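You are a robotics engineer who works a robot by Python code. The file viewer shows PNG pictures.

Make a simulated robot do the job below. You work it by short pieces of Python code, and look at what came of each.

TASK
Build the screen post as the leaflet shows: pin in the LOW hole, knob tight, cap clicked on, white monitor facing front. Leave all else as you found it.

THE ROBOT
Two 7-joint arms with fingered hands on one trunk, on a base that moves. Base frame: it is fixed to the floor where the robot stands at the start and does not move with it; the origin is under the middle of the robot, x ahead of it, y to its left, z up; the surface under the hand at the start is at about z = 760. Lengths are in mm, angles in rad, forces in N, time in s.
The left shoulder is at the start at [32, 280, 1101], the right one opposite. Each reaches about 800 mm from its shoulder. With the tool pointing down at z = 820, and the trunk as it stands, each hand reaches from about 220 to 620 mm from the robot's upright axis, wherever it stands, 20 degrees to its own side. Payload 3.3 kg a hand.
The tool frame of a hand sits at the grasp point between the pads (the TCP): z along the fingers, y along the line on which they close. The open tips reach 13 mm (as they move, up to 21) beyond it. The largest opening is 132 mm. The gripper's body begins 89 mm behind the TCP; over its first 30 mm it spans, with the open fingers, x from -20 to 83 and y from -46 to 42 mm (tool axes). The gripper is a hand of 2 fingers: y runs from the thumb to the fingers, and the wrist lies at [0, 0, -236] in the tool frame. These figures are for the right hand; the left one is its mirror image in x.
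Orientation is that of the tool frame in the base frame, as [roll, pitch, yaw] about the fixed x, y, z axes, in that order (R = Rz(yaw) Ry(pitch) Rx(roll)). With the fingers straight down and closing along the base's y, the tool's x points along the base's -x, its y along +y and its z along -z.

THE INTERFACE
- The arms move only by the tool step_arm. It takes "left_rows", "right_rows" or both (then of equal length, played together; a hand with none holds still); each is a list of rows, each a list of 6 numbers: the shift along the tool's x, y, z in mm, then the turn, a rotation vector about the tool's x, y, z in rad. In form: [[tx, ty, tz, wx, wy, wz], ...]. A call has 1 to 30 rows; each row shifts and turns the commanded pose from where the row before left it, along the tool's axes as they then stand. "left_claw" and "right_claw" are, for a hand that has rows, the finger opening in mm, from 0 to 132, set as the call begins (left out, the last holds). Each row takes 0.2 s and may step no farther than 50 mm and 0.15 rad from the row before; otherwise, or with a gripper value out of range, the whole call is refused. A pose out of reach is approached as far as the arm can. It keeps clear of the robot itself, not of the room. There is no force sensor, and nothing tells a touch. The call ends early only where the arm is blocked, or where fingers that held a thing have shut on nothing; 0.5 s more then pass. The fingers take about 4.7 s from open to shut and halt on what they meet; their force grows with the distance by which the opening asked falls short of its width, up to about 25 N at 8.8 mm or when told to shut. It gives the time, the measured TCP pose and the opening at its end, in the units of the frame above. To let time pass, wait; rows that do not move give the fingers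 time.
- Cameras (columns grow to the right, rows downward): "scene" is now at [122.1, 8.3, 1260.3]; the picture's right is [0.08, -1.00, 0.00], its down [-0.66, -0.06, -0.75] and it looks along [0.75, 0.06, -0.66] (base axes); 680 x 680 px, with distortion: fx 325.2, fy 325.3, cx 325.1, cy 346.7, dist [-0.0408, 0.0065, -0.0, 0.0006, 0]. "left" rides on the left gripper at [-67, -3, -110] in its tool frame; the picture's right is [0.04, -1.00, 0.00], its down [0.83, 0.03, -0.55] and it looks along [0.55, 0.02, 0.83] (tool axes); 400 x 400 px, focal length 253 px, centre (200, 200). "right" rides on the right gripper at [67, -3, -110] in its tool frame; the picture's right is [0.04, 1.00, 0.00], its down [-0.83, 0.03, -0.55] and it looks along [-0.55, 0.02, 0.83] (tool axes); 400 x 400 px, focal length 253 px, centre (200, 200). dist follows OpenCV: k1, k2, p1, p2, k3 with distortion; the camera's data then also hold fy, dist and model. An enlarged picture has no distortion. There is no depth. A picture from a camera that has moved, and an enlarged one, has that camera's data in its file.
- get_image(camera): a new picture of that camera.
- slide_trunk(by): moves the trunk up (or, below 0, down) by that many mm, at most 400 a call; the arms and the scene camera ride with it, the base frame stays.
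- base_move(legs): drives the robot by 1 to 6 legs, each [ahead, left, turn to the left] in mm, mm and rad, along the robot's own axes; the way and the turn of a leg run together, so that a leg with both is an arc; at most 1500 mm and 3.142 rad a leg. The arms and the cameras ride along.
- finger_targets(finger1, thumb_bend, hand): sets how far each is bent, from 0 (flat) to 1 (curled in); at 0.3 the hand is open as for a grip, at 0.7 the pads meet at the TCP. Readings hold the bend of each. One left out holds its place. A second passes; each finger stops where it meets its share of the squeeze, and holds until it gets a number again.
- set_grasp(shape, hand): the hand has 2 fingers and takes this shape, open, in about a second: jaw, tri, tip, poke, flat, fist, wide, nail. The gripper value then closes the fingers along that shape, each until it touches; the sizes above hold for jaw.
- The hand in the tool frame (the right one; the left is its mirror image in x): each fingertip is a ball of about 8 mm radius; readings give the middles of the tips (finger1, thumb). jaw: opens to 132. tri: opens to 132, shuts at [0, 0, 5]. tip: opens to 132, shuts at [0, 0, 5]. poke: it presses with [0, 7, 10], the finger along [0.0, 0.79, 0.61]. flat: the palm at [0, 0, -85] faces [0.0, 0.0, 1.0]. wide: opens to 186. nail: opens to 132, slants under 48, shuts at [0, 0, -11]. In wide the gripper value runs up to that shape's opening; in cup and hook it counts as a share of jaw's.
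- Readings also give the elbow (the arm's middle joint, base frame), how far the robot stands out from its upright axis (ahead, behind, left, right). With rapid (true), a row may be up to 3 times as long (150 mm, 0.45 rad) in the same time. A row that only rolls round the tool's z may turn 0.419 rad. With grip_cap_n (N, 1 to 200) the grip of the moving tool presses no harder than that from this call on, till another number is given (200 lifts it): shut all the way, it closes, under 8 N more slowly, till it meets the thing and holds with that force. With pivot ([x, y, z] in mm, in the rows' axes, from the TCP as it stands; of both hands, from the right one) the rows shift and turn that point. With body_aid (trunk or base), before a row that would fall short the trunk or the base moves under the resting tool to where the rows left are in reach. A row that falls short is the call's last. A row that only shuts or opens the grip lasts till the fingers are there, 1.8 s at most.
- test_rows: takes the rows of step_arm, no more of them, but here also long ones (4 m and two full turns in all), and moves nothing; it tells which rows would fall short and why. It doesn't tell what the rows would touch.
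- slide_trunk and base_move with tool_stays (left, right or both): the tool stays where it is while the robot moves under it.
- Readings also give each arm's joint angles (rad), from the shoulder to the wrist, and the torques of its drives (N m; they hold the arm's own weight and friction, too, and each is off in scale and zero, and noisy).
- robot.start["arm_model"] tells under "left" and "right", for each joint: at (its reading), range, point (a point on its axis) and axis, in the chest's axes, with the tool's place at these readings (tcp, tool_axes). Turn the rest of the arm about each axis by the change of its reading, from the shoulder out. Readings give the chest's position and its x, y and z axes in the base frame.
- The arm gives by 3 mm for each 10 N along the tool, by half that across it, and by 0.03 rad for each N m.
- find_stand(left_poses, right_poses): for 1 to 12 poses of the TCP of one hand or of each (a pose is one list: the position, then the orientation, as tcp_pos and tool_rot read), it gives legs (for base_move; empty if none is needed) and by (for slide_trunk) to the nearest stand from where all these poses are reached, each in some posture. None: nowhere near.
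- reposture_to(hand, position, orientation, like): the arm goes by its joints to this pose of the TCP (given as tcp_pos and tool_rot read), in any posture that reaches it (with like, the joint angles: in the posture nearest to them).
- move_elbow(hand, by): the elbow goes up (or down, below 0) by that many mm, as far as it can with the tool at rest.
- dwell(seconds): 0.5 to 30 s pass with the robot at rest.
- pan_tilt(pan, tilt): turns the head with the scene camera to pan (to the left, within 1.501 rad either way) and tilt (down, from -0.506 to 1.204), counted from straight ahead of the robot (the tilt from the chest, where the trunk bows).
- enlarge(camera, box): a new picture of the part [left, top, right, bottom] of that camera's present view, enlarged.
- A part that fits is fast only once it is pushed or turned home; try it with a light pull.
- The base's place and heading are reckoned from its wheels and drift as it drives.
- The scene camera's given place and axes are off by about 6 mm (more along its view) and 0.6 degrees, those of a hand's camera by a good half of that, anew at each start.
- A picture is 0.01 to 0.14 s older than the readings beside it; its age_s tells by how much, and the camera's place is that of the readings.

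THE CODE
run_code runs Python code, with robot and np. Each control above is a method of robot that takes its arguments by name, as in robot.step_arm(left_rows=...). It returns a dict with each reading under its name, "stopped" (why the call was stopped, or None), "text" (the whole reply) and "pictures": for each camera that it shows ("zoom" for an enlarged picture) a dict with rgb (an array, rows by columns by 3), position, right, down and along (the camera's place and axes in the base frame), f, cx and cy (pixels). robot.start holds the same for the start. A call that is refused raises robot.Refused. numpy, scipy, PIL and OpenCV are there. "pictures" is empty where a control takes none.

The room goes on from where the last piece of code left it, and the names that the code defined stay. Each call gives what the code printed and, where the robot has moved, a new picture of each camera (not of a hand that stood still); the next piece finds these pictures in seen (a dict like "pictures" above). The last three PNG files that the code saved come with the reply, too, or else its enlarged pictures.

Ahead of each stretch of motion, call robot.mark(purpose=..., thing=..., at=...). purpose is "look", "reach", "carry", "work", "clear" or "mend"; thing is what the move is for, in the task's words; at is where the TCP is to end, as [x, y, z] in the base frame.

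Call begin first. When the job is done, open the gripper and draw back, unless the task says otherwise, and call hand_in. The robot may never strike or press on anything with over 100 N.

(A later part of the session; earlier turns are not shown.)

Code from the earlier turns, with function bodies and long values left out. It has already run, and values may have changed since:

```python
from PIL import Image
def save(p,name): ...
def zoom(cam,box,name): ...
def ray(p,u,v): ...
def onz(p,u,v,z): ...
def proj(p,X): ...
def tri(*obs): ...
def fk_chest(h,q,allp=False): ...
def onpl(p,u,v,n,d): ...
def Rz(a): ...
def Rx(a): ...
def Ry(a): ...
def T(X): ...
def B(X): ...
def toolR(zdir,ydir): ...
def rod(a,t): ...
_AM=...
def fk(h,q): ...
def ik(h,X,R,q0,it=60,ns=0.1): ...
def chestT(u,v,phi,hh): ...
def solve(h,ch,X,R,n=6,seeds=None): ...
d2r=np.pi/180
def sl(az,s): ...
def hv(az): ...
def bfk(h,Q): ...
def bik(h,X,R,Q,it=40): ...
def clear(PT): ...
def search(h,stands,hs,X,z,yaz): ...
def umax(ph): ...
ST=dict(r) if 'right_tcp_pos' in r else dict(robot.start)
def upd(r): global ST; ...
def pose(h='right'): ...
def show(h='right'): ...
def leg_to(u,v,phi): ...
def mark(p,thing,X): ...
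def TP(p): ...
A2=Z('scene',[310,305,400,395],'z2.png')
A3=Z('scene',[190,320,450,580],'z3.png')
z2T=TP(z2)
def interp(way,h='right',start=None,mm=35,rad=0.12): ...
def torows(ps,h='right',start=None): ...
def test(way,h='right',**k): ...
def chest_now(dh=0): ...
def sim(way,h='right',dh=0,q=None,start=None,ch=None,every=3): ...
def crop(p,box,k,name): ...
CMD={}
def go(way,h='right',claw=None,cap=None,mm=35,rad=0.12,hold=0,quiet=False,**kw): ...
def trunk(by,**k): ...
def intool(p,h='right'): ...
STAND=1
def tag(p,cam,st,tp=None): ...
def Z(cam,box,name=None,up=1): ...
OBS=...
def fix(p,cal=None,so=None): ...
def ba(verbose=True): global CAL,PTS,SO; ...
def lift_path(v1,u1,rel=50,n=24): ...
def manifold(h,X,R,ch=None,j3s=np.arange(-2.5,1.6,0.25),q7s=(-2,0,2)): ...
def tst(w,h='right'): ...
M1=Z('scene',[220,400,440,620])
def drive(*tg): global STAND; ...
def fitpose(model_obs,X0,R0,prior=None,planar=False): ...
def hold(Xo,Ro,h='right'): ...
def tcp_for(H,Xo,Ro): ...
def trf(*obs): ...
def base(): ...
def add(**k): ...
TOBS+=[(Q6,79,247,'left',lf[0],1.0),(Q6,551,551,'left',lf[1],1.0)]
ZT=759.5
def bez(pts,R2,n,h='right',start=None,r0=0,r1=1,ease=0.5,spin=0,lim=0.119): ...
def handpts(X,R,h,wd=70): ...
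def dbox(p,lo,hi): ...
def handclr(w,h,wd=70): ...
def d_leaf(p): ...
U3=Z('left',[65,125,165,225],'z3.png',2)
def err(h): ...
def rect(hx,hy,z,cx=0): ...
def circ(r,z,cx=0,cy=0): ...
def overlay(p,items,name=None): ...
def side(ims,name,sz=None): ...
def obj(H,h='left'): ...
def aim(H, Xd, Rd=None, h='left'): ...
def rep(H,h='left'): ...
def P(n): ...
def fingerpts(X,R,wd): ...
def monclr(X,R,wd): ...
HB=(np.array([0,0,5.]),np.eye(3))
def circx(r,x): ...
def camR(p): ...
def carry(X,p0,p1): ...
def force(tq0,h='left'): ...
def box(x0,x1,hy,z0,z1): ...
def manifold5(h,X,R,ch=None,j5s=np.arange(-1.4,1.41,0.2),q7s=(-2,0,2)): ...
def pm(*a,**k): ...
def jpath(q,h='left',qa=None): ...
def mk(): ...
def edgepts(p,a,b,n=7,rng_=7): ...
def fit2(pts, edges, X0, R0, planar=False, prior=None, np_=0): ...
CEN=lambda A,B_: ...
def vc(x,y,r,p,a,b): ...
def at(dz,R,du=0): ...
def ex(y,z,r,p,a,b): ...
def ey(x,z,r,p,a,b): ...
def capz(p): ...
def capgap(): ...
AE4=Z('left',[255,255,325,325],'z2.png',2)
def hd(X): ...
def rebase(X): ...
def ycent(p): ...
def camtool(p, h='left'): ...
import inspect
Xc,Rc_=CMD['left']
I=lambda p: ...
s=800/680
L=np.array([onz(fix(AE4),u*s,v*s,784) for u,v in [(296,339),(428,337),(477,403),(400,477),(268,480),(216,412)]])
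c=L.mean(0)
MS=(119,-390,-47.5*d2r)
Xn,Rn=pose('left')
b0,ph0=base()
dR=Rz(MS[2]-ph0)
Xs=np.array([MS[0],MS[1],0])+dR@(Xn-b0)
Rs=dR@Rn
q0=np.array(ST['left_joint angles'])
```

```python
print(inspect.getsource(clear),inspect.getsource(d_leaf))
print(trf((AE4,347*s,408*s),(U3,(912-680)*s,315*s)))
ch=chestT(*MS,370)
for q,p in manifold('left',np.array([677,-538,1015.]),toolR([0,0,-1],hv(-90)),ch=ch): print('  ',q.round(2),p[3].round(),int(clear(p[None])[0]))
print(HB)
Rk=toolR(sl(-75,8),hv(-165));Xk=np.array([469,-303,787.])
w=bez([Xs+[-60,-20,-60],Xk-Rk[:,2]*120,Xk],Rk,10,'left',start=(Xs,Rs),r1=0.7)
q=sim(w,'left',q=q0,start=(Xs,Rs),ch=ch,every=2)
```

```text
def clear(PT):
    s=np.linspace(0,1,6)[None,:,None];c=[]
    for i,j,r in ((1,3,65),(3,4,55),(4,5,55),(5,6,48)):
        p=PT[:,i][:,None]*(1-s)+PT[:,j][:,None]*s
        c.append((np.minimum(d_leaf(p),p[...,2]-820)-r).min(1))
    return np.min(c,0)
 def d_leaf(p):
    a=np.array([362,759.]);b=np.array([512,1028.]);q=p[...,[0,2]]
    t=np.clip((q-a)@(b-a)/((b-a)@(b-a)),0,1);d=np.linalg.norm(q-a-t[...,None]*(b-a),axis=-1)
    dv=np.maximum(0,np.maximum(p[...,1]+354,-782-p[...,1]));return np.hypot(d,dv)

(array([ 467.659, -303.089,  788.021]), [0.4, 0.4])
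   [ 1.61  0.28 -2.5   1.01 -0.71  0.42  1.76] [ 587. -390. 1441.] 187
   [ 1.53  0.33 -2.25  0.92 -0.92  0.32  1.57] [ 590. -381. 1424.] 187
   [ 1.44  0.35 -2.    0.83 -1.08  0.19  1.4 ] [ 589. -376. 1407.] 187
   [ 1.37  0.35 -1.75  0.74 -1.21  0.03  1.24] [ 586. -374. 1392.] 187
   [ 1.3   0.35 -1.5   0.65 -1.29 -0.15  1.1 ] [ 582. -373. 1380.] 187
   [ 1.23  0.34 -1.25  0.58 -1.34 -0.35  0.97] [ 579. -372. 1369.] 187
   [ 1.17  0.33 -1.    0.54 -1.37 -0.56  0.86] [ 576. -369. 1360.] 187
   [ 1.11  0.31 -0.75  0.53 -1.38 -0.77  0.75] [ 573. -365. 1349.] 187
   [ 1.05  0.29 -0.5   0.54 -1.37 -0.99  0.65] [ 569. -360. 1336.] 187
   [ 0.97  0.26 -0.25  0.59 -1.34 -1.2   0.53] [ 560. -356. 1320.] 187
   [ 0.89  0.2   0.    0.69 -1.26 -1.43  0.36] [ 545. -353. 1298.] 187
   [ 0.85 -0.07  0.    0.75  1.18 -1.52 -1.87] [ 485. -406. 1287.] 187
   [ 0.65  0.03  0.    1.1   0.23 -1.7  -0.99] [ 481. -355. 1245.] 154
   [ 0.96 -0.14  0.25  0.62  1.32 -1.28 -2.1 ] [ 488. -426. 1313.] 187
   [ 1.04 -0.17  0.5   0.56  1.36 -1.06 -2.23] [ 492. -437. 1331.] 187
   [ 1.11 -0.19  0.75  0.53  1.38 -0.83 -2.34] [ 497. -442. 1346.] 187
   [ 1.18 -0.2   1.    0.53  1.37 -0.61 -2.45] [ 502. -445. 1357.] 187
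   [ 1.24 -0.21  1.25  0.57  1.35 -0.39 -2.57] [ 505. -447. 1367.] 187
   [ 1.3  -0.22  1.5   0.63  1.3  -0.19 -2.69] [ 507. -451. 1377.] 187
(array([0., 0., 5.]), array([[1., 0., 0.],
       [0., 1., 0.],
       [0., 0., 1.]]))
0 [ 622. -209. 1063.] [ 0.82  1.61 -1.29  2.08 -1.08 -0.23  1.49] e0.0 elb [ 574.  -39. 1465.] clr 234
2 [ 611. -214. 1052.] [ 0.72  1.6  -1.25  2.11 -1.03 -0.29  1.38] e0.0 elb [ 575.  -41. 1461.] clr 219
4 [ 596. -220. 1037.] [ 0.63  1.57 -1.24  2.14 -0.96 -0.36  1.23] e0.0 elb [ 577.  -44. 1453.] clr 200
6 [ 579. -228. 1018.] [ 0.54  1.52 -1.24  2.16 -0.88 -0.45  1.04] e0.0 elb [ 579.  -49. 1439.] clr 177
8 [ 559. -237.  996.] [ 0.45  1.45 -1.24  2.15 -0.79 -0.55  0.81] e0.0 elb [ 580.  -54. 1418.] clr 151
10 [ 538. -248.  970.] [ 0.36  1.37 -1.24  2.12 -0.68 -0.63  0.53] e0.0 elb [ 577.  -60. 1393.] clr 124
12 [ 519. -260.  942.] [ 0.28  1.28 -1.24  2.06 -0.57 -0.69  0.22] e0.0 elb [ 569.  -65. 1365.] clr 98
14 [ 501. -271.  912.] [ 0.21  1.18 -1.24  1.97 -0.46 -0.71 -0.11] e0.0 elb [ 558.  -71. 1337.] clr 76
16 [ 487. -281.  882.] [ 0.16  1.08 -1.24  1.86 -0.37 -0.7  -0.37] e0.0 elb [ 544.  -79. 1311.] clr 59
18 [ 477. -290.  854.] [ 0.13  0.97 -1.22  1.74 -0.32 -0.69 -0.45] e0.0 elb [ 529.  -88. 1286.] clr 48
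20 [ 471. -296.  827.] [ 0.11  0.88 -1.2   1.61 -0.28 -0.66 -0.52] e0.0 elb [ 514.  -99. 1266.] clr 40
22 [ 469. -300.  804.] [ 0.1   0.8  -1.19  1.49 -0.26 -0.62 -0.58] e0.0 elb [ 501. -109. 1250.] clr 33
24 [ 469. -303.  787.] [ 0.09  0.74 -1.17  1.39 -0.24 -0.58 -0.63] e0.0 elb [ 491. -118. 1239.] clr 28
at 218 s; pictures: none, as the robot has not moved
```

```python
def simq(ps,ch,q,h='left'):
    c,Rc=ch;m=_AM[h];emax=0;mg=9;cl=999
    for X,R in ps:
        q,e,P_=ik(h,Rc.T@(X-c),Rc.T@R,q,it=14);emax=max(emax,e);mg=min(mg,(q-m['lo']).min(),(m['hi']-q).min());cl=min(cl,clear((P_@Rc.T+c)[None])[0])
    return q,round(emax,1),round(mg,2),int(cl)
Rdown=toolR([0,0,-1],[-1,0,0])
for st in [(119,-390,-47.5),(119,-420,-47.5),(119,-450,-47.5),(112,-440,-40)]:
    S_=(st[0],st[1],st[2]*d2r);print(st)
    ch=chestT(*S_,370)
    def best(X,R,ch):
        m=_AM['left'];o=manifold('left',np.array(X,float),R,ch=ch,j3s=np.arange(-2.25,0.3,0.5),q7s=(-1,1.5))
        return [(round(q[2],2),round(min((q-m['lo']).min(),(m['hi']-q).min()),2),int(clear(p[None])[0])) for q,p in o]
    f=lambda l:' '.join('%.2f:%.2f/%d'%x for x in l)
    print(' knob',f(best([469,-303,787],Rk,ch)))
    print(' stud',f(best([677,-538,1035],Rz(120*d2r)@Rk,ch)))
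    for hh in (200,270): print(' mon pick',hh,f(best([550,-91,797],Ry(-66*d2r)@Rdown,chestT(*S_,hh))))
    print(' mon up',f(best([770,-91,1000],Ry(8*d2r)@Rdown,chestT(*S_,270))))
    for al in (0,20): print(' mon final',al,f(best([601,-538,1145],Ry(8*d2r)@Rx(-al*d2r)@Rdown,ch)))
```

```text
(119, -390, -47.5)
 knob -2.25:0.32/28 -1.75:0.82/28 -1.25:1.13/28 -0.75:1.02/28 -0.25:0.78/28 0.25:0.41/28
 stud -2.25:0.32/189 -1.75:0.15/189 -1.25:0.03/189 -0.25:0.04/189 -0.25:0.12/188 -0.25:0.23/157 0.25:0.00/189
 mon pick 200 -0.75:0.01/2 -0.25:0.27/2 0.25:0.26/2
 mon pick 270 -2.25:0.19/2 -2.25:0.14/2 -0.75:0.12/2 -0.25:0.41/2 0.25:0.36/2
 mon up -2.25:0.18/311 -1.75:0.03/311 -0.75:0.06/311 -0.25:0.29/311 0.25:0.13/311
 mon final 0 -2.25:0.32/269 -1.75:0.06/269
 mon final 20 -2.25:0.32/259 -1.75:0.44/259 -1.25:0.15/259
(119, -420, -47.5)
 knob -2.25:0.32/28 -1.75:0.82/28 -1.25:1.11/28 -0.75:0.97/28 -0.25:0.78/28 0.25:0.48/28
 stud -2.25:0.32/189 -1.75:0.15/189 -0.25:0.18/144 0.25:0.15/157
 mon pick 200 -0.75:0.01/2 -0.25:0.25/2 0.25:0.23/2
 mon pick 270 -2.25:0.08/2 -1.75:0.04/2 -1.25:0.04/2 -0.75:0.13/2 -0.25:0.39/2 0.25:0.41/2
 mon up -2.25:0.18/307 -1.75:0.00/294 -0.75:0.07/311 -0.25:0.29/311 0.25:0.09/311
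 mon final 0 -2.25:0.32/269 -1.75:0.06/269
 mon final 20 -2.25:0.32/259 -1.75:0.43/259 -1.25:0.17/259 0.25:0.01/259
(119, -450, -47.5)
 knob -2.25:0.32/28 -1.75:0.82/28 -1.25:1.11/28 -0.75:0.91/28 -0.25:0.73/28 0.25:0.55/28
 stud -2.25:0.32/189 -1.75:0.15/189 -0.25:0.13/134 0.25:0.12/137
 mon pick 200 -0.75:0.02/2 -0.25:0.23/2 0.25:0.21/2
 mon pick 270 -2.25:0.21/2 -1.75:0.16/2 -0.75:0.14/3 -0.25:0.36/2 0.25:0.46/2
 mon up -2.25:0.18/285 -0.75:0.05/308 -0.25:0.25/311
 mon final 0 -2.25:0.32/269 -1.75:0.06/269
 mon final 20 -2.25:0.32/259 -1.75:0.43/259 -1.25:0.19/259 0.25:0.13/259
(112, -440, -40)
 knob -2.25:0.32/28 -1.75:0.82/28 -1.25:1.18/28 -0.75:1.07/28 -0.25:0.84/28 0.25:0.49/28
 stud -2.25:0.32/189 -1.75:0.16/189 -1.25:0.06/189 -0.75:0.05/189 -0.25:0.13/189 -0.25:0.21/189 -0.25:0.26/163 0.25:0.06/189
 mon pick 200 -0.75:0.12/2 -0.25:0.30/2 0.25:0.29/2
 mon pick 270 -2.25:0.08/2 -1.75:0.05/2 -1.25:0.09/2 -0.75:0.23/2 -0.25:0.52/2 0.25:0.49/2
 mon up 
 mon final 0 -2.25:0.32/269 -1.75:0.04/269
 mon final 20 -2.25:0.32/259 -1.75:0.42/259 -1.25:0.12/259
at 218 s; pictures: none, as the robot has not moved
```

```python
mark('reach','black knob',[468,-303,787])
r=drive((119,-387,-47.5));print(r['stopped'])
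r=upd(robot.set_grasp(shape='jaw',hand='left'));CMD.clear();show('left')
K0=Z('scene',[0,0,680,680])
```

```text
None
t 221.4 left X [ 627.2 -206.3 1067.1] z [ 0.001  0.002 -1.   ] y [ 0.284 -0.959 -0.002] w 126.8
  q [ 0.857  1.578 -1.326  2.04  -1.143 -0.202  1.536] tq [ 4.35  7.15  4.18  1.03  0.06 -0.02 -0.05] elb [ 568.  -36. 1462.] h 370 base [ 121.1 -387. ] -47.67
at 221 s; pictures: scene, right, left, 386_zoom.png
```

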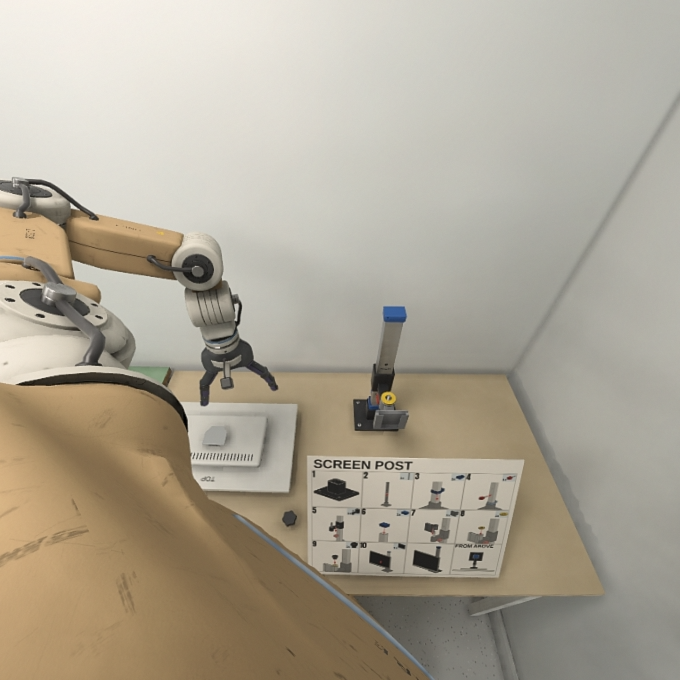

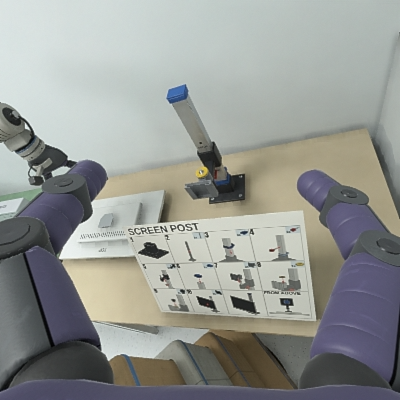

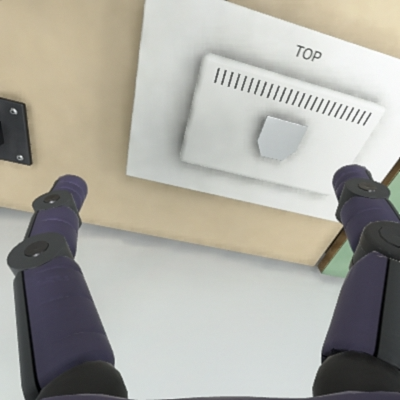

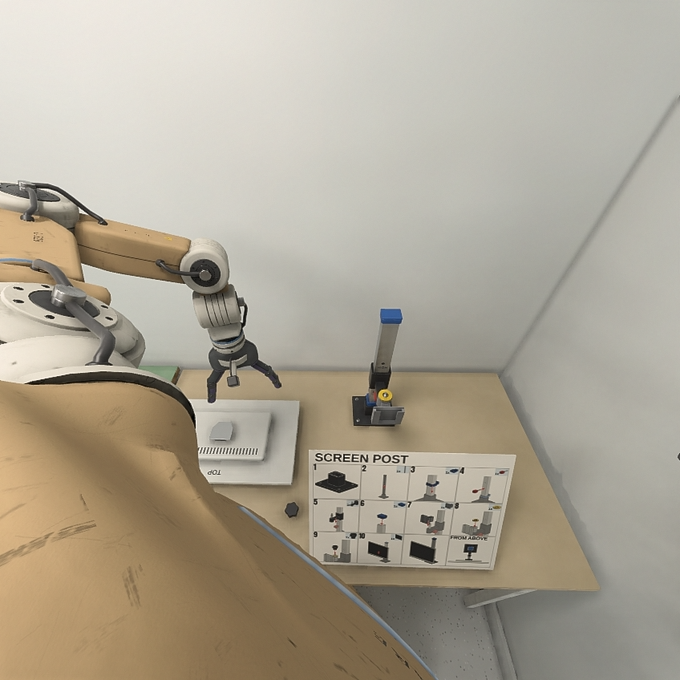

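```python
K1=Z('scene',[342,368,422,448],'a.png')
K2=Z('right',[178,145,254,221],'b.png',2)
K3=Z('scene',[305,500,415,610]);K4=Z('scene',[402,500,512,610]);side([I(K3).crop((0,200,680,520)),I(K4).crop((0,200,680,520))],'c.png')
```

```text
at 221 s; pictures: a.png, b.png, c.png
```

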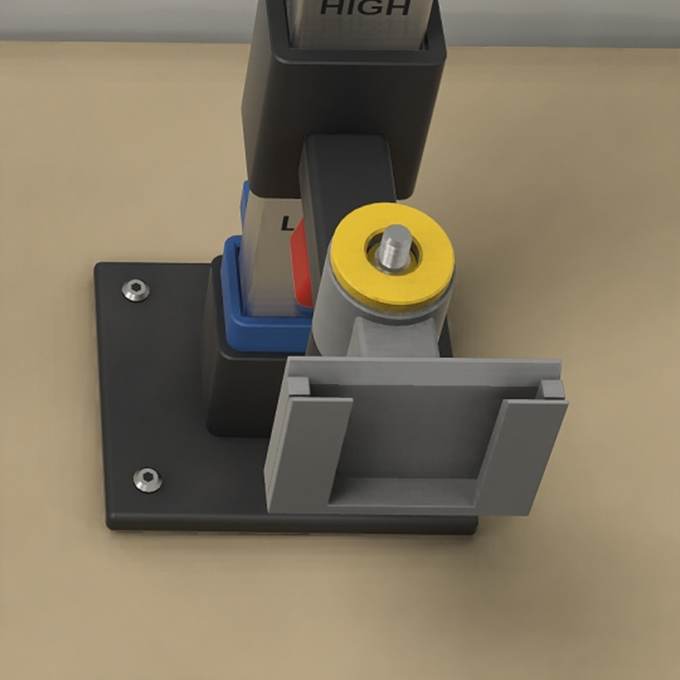

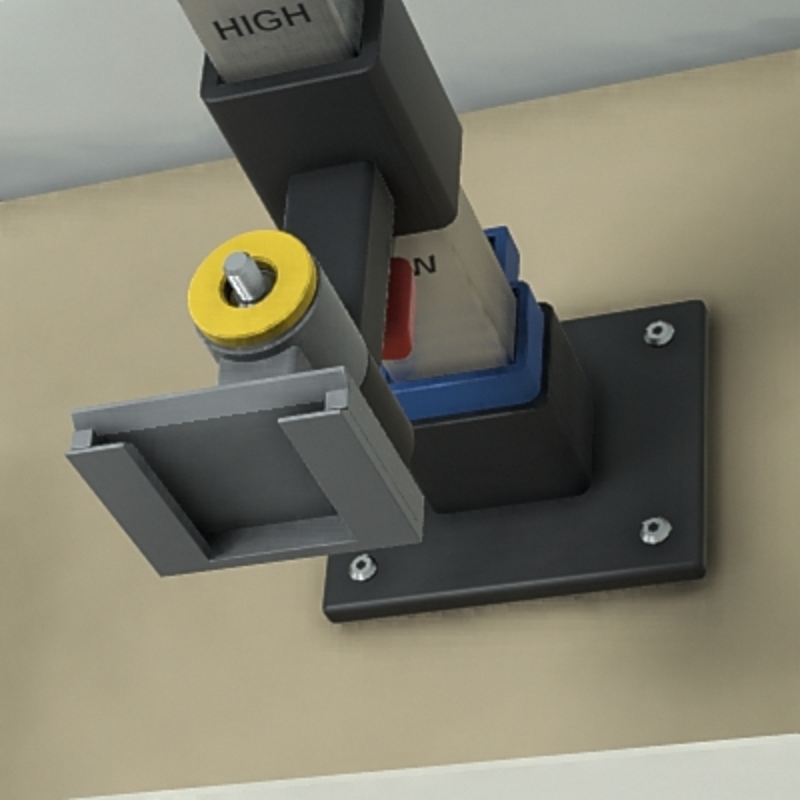

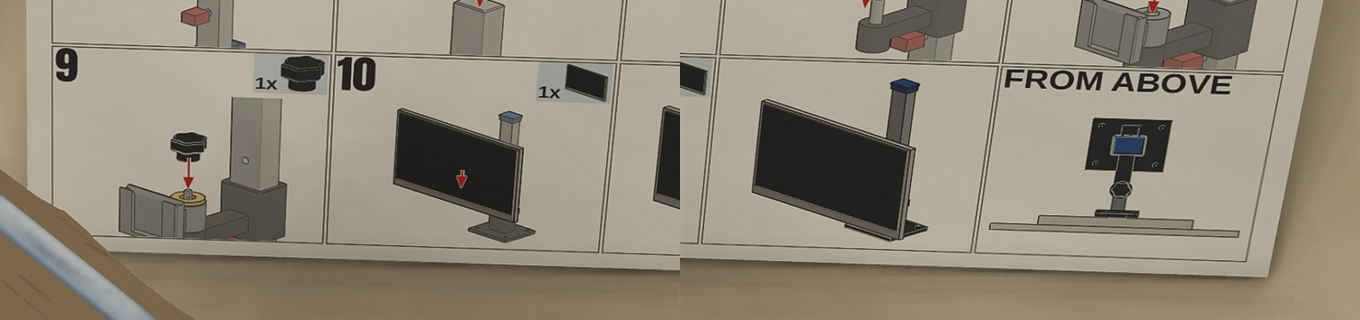

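```python
T1=Z('left',[245,103,315,173],'a.png',2)
T2=Z('right',[75,190,141,256],'b.png',2)
T3=Z('scene',[180,400,256,476],'c.png')
T4=Z('left',[110,0,400,290],'d.png',2)
T5=Z('right',[50,170,180,300],'e.png',2)
T6=Z('scene',[175,395,320,540],'f.png')
side([I(T1),I(T2)],'a.png');side([I(T4),I(T5)],'b.png');side([I(T3),I(T6)],'c.png')
```

```text
at 221 s; pictures: a.png, b.png, c.png
```

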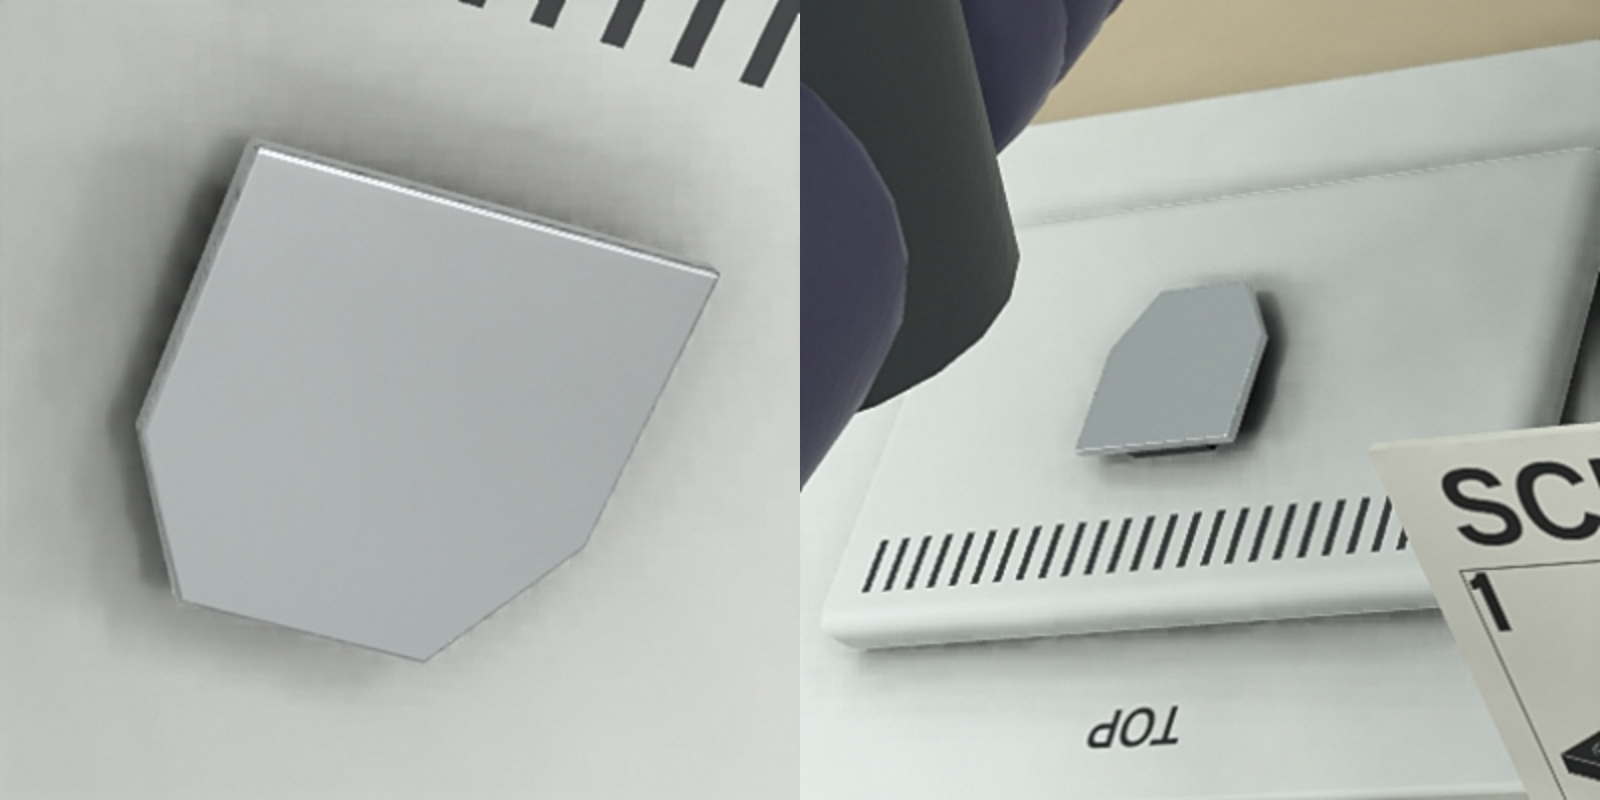

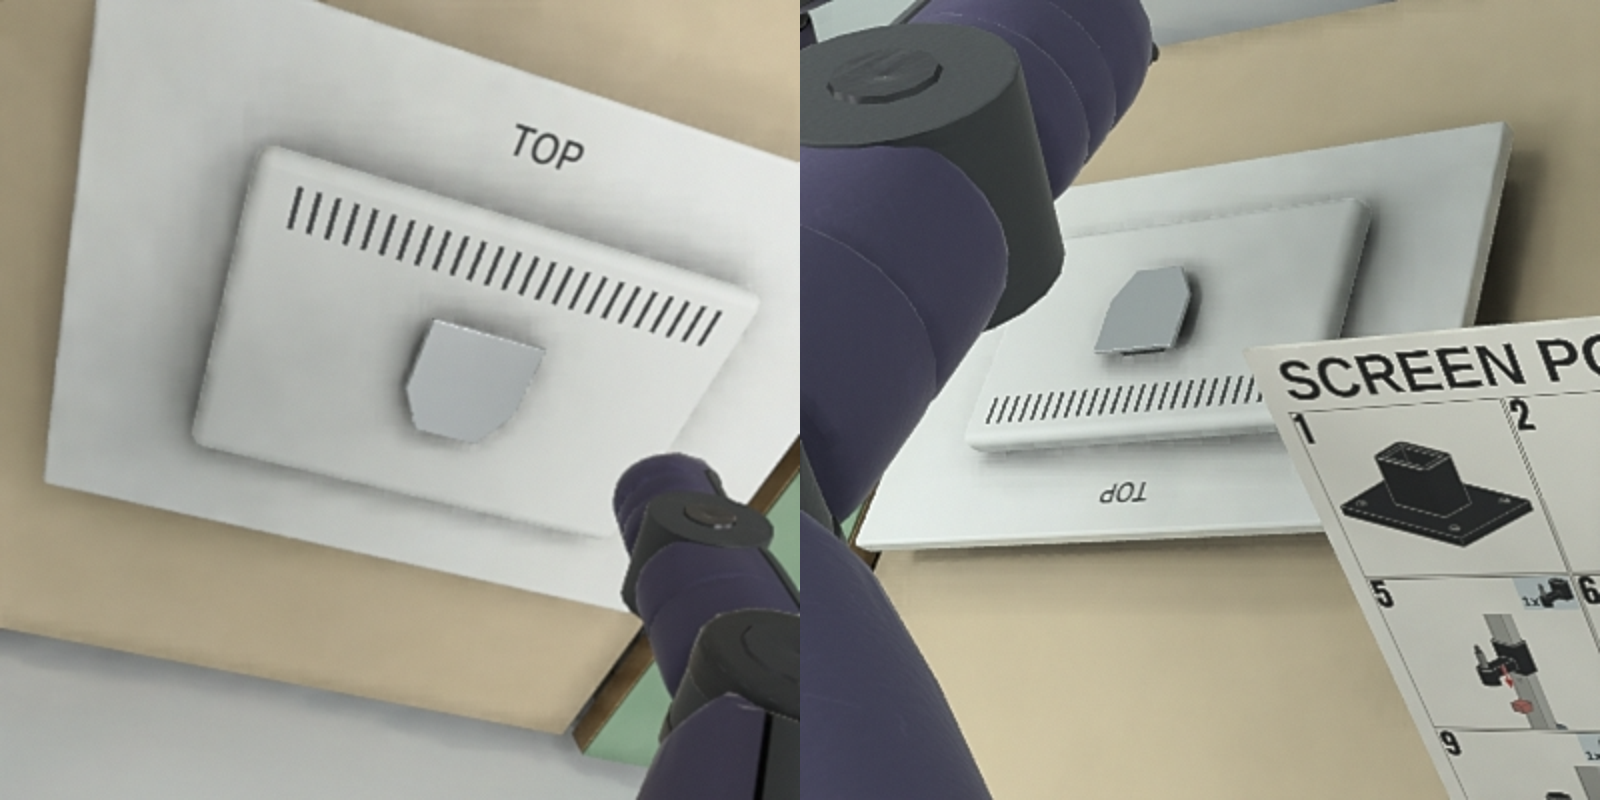

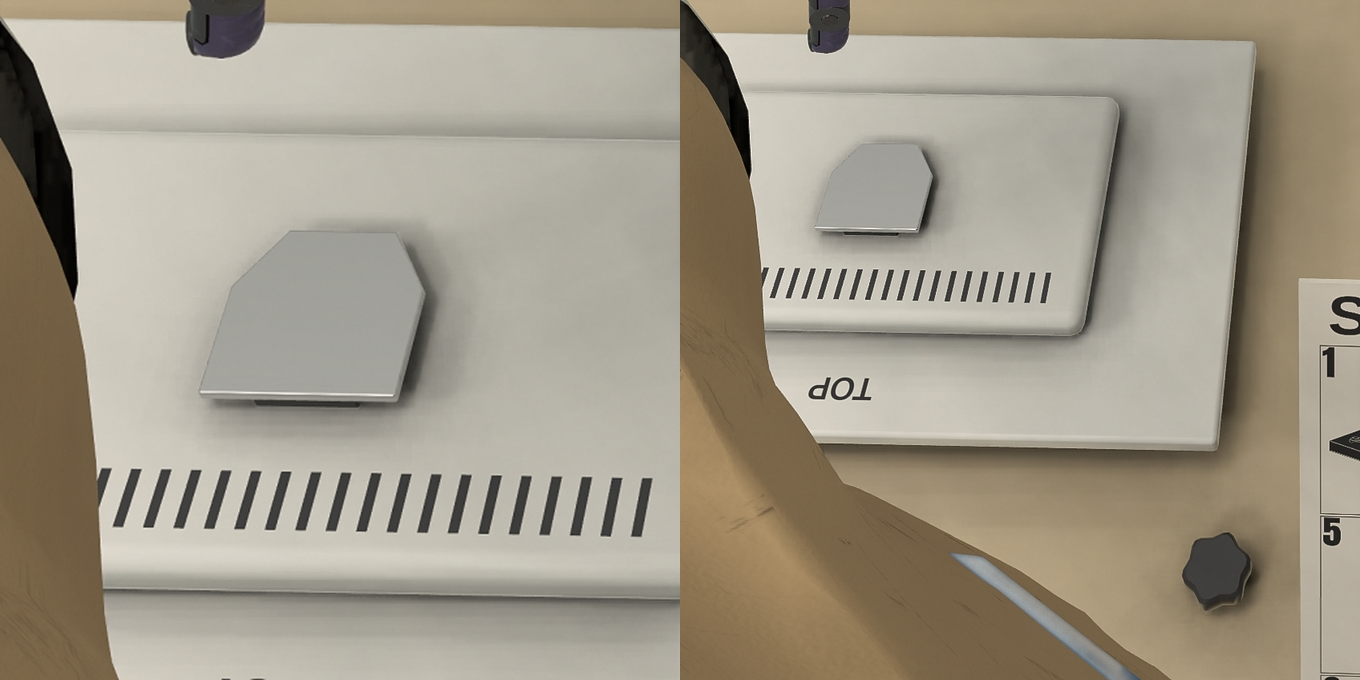

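```python
OBS.pop('knob',None)
s=800/680
add(sFL=[(K1,147,478),(K2,362,565)],sBL=[(K1,135,288)],sFR=[(K2,654,527)],sBR=[(K2,658,331)],
    tTR=[(T1,258,149),(T2,430,437),(T3,399,395),(M1,353,269)],tTL=[(T1,718,275),(T2,278,449),(T3,201,392),(M1,278,266)],
    tMR=[(T1,146,428),(T2,464,337),(T3,423,292)],tML=[(T1,584,547),(T2,309,353),(T3,231,288)],
    tBR=[(T1,182,600),(T2,445,281),(T3,396,233),(M1,338,206)],tBL=[(T1,425,660),(T2,361,292),(T3,290,231),(M1,298,205)],
    vR=[(T4,300,188),(T6,363,303)],vL=[(T4,719,312),(T2,66,591)],
    monBR=[(T4,50,483),(T5,704,122),(T6,573,42)],monTR=[(T6,535,443)],
    knob=[(AE4,347*s,408*s),(U3,232*s,315*s),(T6,535,569)],
    stud5=[(K1,397,236),(K2,237,264)],
    blL=[(K1,288,357),(K2,72,413)],blR=[(K1,560,360),(K2,343,368)],flL=[(K1,287,401),(K2,67,455)],flR=[(K1,567,404),(K2,347,410)])
ba()
```

```text
rms 0.59 max 3.7
scene [ 0.46 -0.03  0.44] [ 3.  -2.4  7.4]
right [ 0.05 -0.11 -0.13] [-1.9  2.7  0.5]
left [ 0.38  0.01 -0.17] [-5.5  0.8  1.2]
{0: array([-5.1  ,  3.837,  0.001]), 1: array([-6.37 , -1.366,  0.019]), 2: array([-5.358, -2.268,  0.013]), 3: array([-1.399,  0.544,  0.002])}
low [890.1 -13.9 786.9]
mid [890.6 -69.6 786.8]
high [ 891.7 -124.8  786.8]
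pend [868.  119.9 786.3]
pintip [841.5  79.6 768. ]
monBL [786.8 119.7 801.3]
headhole [ 425.6 -114.7  794.8]
clipa [ 466.6 -192.4  774.4]
clipb [ 461.3 -223.4  774.5]
monBR [ 783.7 -298.6  801.9]
monTR [ 526.4 -297.6  801. ]
screw [807.8 229.  782.8]
sFL [ 734.1 -485.9  772.3]
sFR [ 733.7 -586.2  772.4]
sBR [ 813.7 -586.4  772.1]
sBL [ 814.7 -486.2  772.1]
low2 [ 748.8 -521.6 1059.1]
high2 [ 751.1 -523.  1169.2]
pbl [ 745.5 -500.5  924.8]
pbr [ 746.2 -540.   924.5]
studtop [ 795.9 -374.3  846.4]
hH [ 760.1 -536.3 1014.8]
hM [ 759.2 -536.1  960.6]
hL [ 759.9 -536.   905.2]
leafTL [ 509.2 -354.1 1026.2]
slA [ 716.8 -345.5  829.1]
slB [ 713.3 -386.5  828.4]
slC [ 683.7 -383.6  829.3]
slD [ 687.8 -342.   829.4]
ptR [ 758.8 -555.6 1168.9]
ptL [ 760.6 -517.5 1168.3]
tTR [ 630.8 -118.6  833.7]
tTL [631.  -59.7 834.4]
tMR [ 666.  -118.2  832.4]
tML [666.  -59.6 834.6]
tBR [ 685.4 -106.   834.7]
tBL [685.4 -72.6 834.7]
vR [ 592.9 -196.7  822.6]
vL [594.   18.7 825.1]
knob [ 467.1 -301.7  787.3]
stud5 [ 675.5 -536.7  996.2]
blL [ 629.2 -501.1 1005.1]
blR [ 628.9 -572.5 1005.6]
flL [ 618.  -500.2 1002.4]
flR [ 618.2 -573.2 1002.5]
at 221 s; pictures: none, as the robot has not moved
```

```python
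KN=np.array([467.1,-301.7,787.5])
Rk=toolR(sl(-75,8),hv(-165));Xk=KN+[0,0,-6.5]-Rk[:,2]*5
X,R=pose('left')
mark('reach','black knob',Xk)
w=bez([X+[-60,-20,-60],Xk-Rk[:,2]*130,Xk-Rk[:,2]*35],Rk,10,'left',r1=0.9)
handclr(w,'left',70)
if tst(w,'left'): go(w,'left',claw=52)
K5=Z('left',[150,80,280,210],'a.png',2)
K6=Z('scene',[250,470,330,550],'b.png')
```

```text
{'leaf': (23, 18), 'post': (269, 0), 'mon': (8, 16), 'table': (46, 18)}
every row is in reach
t 226.2 left X [ 466.9 -297.1  821.8] z [ 0.034 -0.13  -0.991] y [-0.965 -0.261  0.002] w 51.4
  q [ 0.429  0.859 -1.751  1.576 -0.197 -0.616 -0.227] tq [ 3.82  5.37  1.44  2.64  0.27  0.08 -0.1 ] elb [ 541. -140. 1278.] h 372 base [ 121.1 -387. ] -47.67
  err [ 1.2 -0.8  1.2] [0.23 0.16 0.1 ]
at 226 s; pictures: scene, left, a.png, b.png
```

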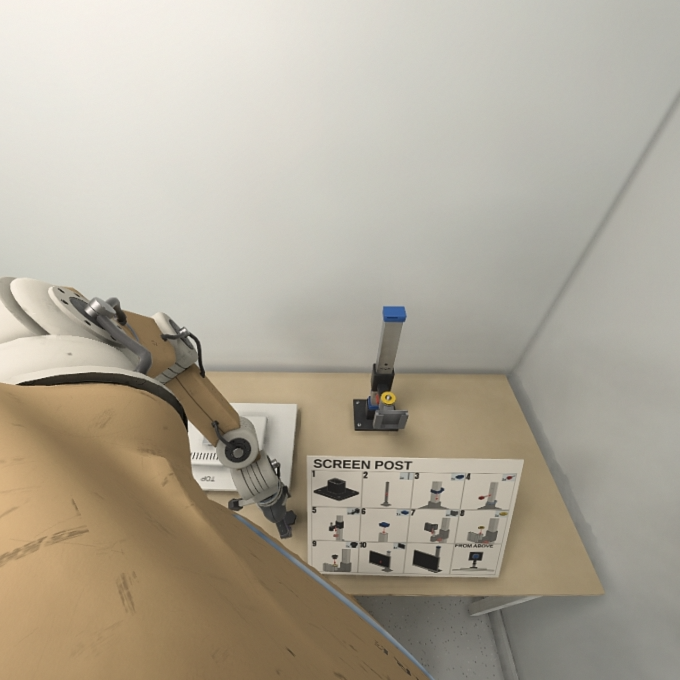

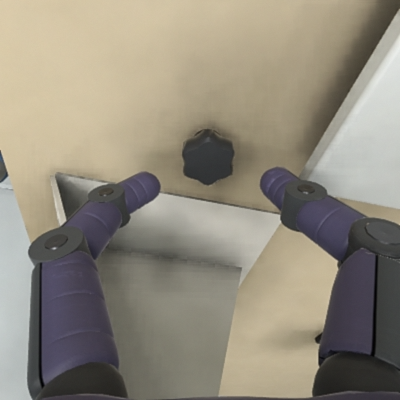

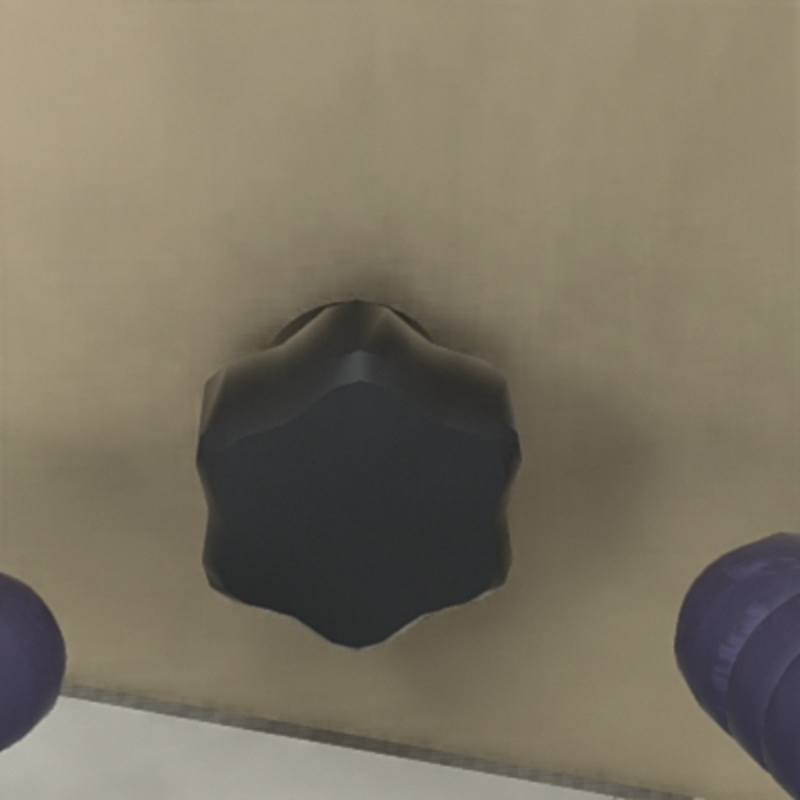

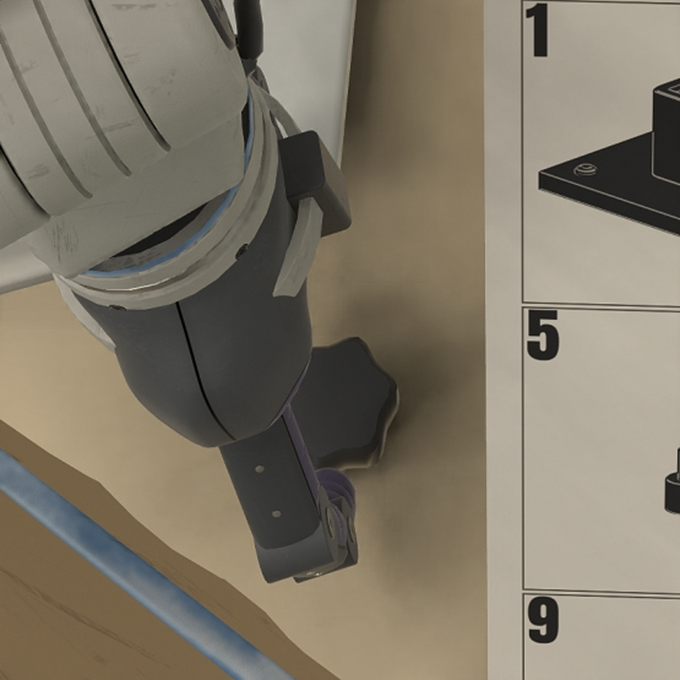

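```python
a=onz(fix(K5),361,381,787.5);b=onz(fix(K5),357,646,787.5);c=(a+b)/2;print(c,np.linalg.norm(a-b))
print(trf((K5,359,518),(T6,535,569),(AE4,347*s,408*s),(U3,232*s,315*s)))
X,R=pose('left');print('knob in tool',R.T@(c-X))
print(len(TOBS),[(t[3],t[4]) for t in TOBS])
K5f=tag(TP(seen['left']),'left',STAND)
overlay(K5,[(X,R,[[(0,-34,5),(0,34,5)],[(0,0,-10),(0,0,60)]],'red')],'a.png')
```

```text
[ 468.669 -303.279  787.5  ] 31.764151399326515
(array([ 467.586, -302.309,  787.145]), [1.1, 0.5, 0.6, 0.5])
knob in tool [ 1.772 -0.144 34.855]
6 [('right', array([ 0.1, 38.9,  5.5])), ('right', array([  0.1, -40.1,   5.8])), ('right', array([ 0.1, 38.9,  5.5])), ('right', array([  0.1, -40.1,   5.8])), ('left', array([-0.4, 73.9,  4.7])), ('left', array([ -0.6, -74.6,   4.9]))]
at 226 s; pictures: a.png
```

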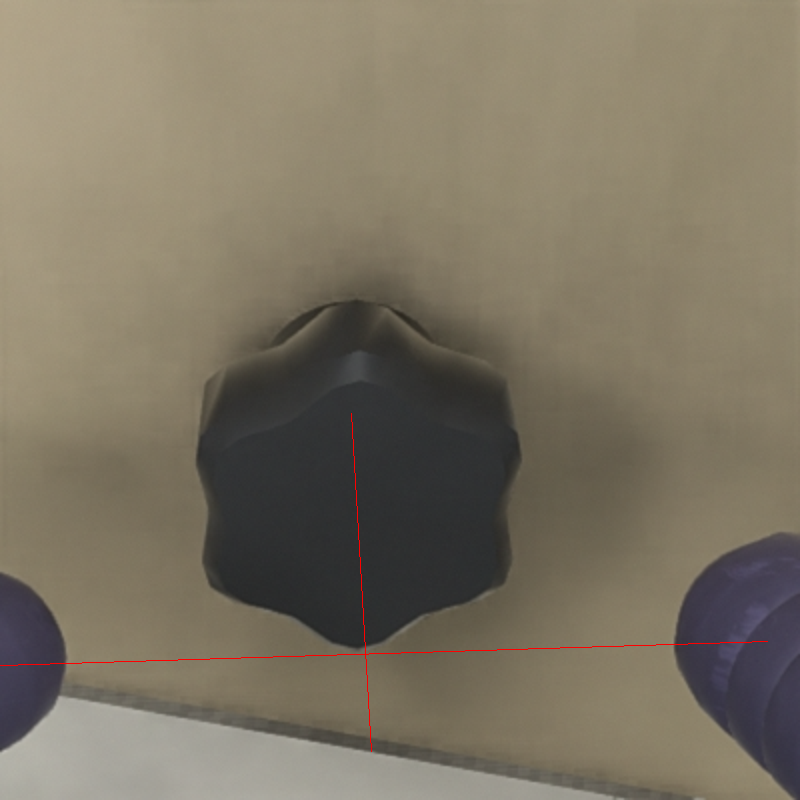

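```python
az=np.degrees(np.arctan2(*(a-b)[[1,0]]));print(az)
KN=np.array([468.2,-302.8,787.5])
Rk2=Rz((az-105)*d2r)@Rk
Xa,Ra=aim(HB,KN+[0,0,-6.5],Rk2)
go([(Xa,Ra,12)],'left',claw=42)
rep(HB)
go([(Xa,Ra)],'left',claw=0,cap=200)
rep(HB)
K7=Z('left',[150,110,280,240],'a.png',2)
```

```text
103.50483739780242
t 227.6 left X [ 465.5 -302.   785.9] z [ 0.032 -0.139 -0.99 ] y [-0.973 -0.23   0.001] w 40.7
  q [ 0.398  0.749 -1.761  1.368 -0.148 -0.518 -0.281] tq [ 4.76  4.47  1.15  2.3   0.13 -0.06 -0.03] elb [ 529. -155. 1255.] h 372 base [ 121.1 -386.9] -47.67
  err [-1.3 -0.6  1.1] [ 0.04  0.14 -0.13]
  obj [ 465.6 -302.7  781. ] [179.97  -8.19 -76.72]
t 228.9 left X [ 465.6 -302.1  785.9] z [ 0.032 -0.139 -0.99 ] y [-0.973 -0.23   0.001] w 29.8
  q [ 0.398  0.749 -1.761  1.368 -0.148 -0.518 -0.281] tq [ 4.18  4.49  1.13  2.54  0.2  -0.02 -0.07] elb [ 529. -155. 1255.] h 372 base [ 121.1 -387. ] -47.67
  err [-1.2 -0.8  1.1] [ 0.04  0.14 -0.13]
  obj [ 465.8 -302.8  781. ] [179.97  -8.19 -76.72]
at 229 s; pictures: scene, left, a.png
```

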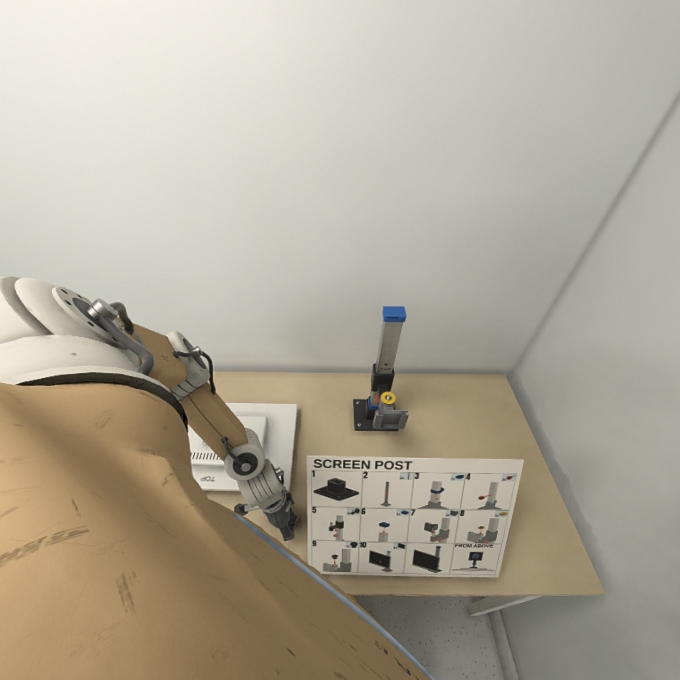

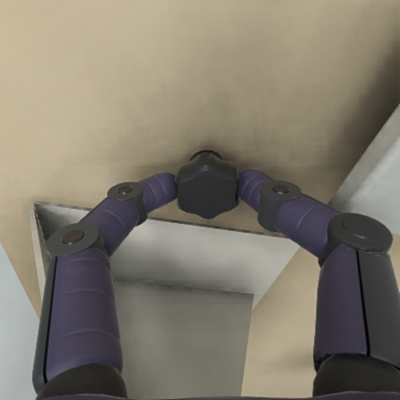

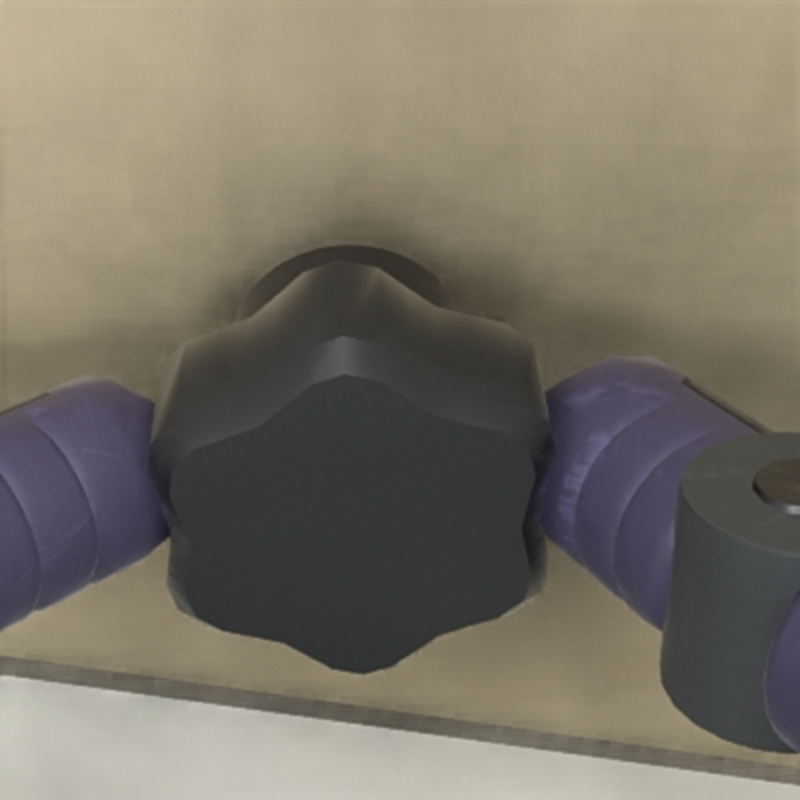

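```python
n_=hv(az+90);c5=c.copy()
md={}
for nm,uv in dict(top=(361,381),ch=(360,351),bot=(356,300),far=(357,646)).items():
    p=onpl(fix(K5),*uv,hv(az),hv(az)@c5+{'top':15.9,'ch':17.4,'bot':17.4,'far':-15.9}[nm]);md[nm]=Rz(-az*d2r)@(p-c5);print(nm,md[nm].round(1))
print([ (Rz(-az*d2r)@(onz(fix(K5),*uv,ZT)-c5)).round(1) for uv in ((274,345),(432,341),(310,311),(395,309))])
def lob(r0,r1,z): return [(((r0+r1)/2+(r1-r0)/2*np.cos(6*t))*np.cos(t),((r0+r1)/2+(r1-r0)/2*np.cos(6*t))*np.sin(t),z) for t in np.linspace(0,2*np.pi,73)]
KM=[lob(13.6,15.9,0),lob(15,17.4,-1.5),lob(15,17.4,-15),circ(11,-28)]
a7=onz(fix(K7),347,375,787.5);b7=onz(fix(K7),364,673,787.5);c7=(a7+b7)/2;az7=np.degrees(np.arctan2(*(a7-b7)[[1,0]]));print(c7,az7,np.linalg.norm(a7-b7))
side([overlay(K5,[(c5,Rz(az*d2r),KM,'red')]),overlay(K7,[(c7,Rz(az7*d2r),KM,'red')])],'a.png')
```

```text
top [15.9  0.   0. ]
ch [17.4  0.  -3.1]
bot [ 17.4   0.1 -14.2]
far [-15.9  -0.   -0. ]
[array([  5.6,   8.9, -28. ]), array([  5.9,  -8.9, -28. ]), array([  9.7,   4.8, -28. ]), array([  9.8,  -4.6, -28. ])]
[ 464.349 -304.527  787.5  ] 104.7271597367548 32.143262971596265
at 229 s; pictures: a.png
```

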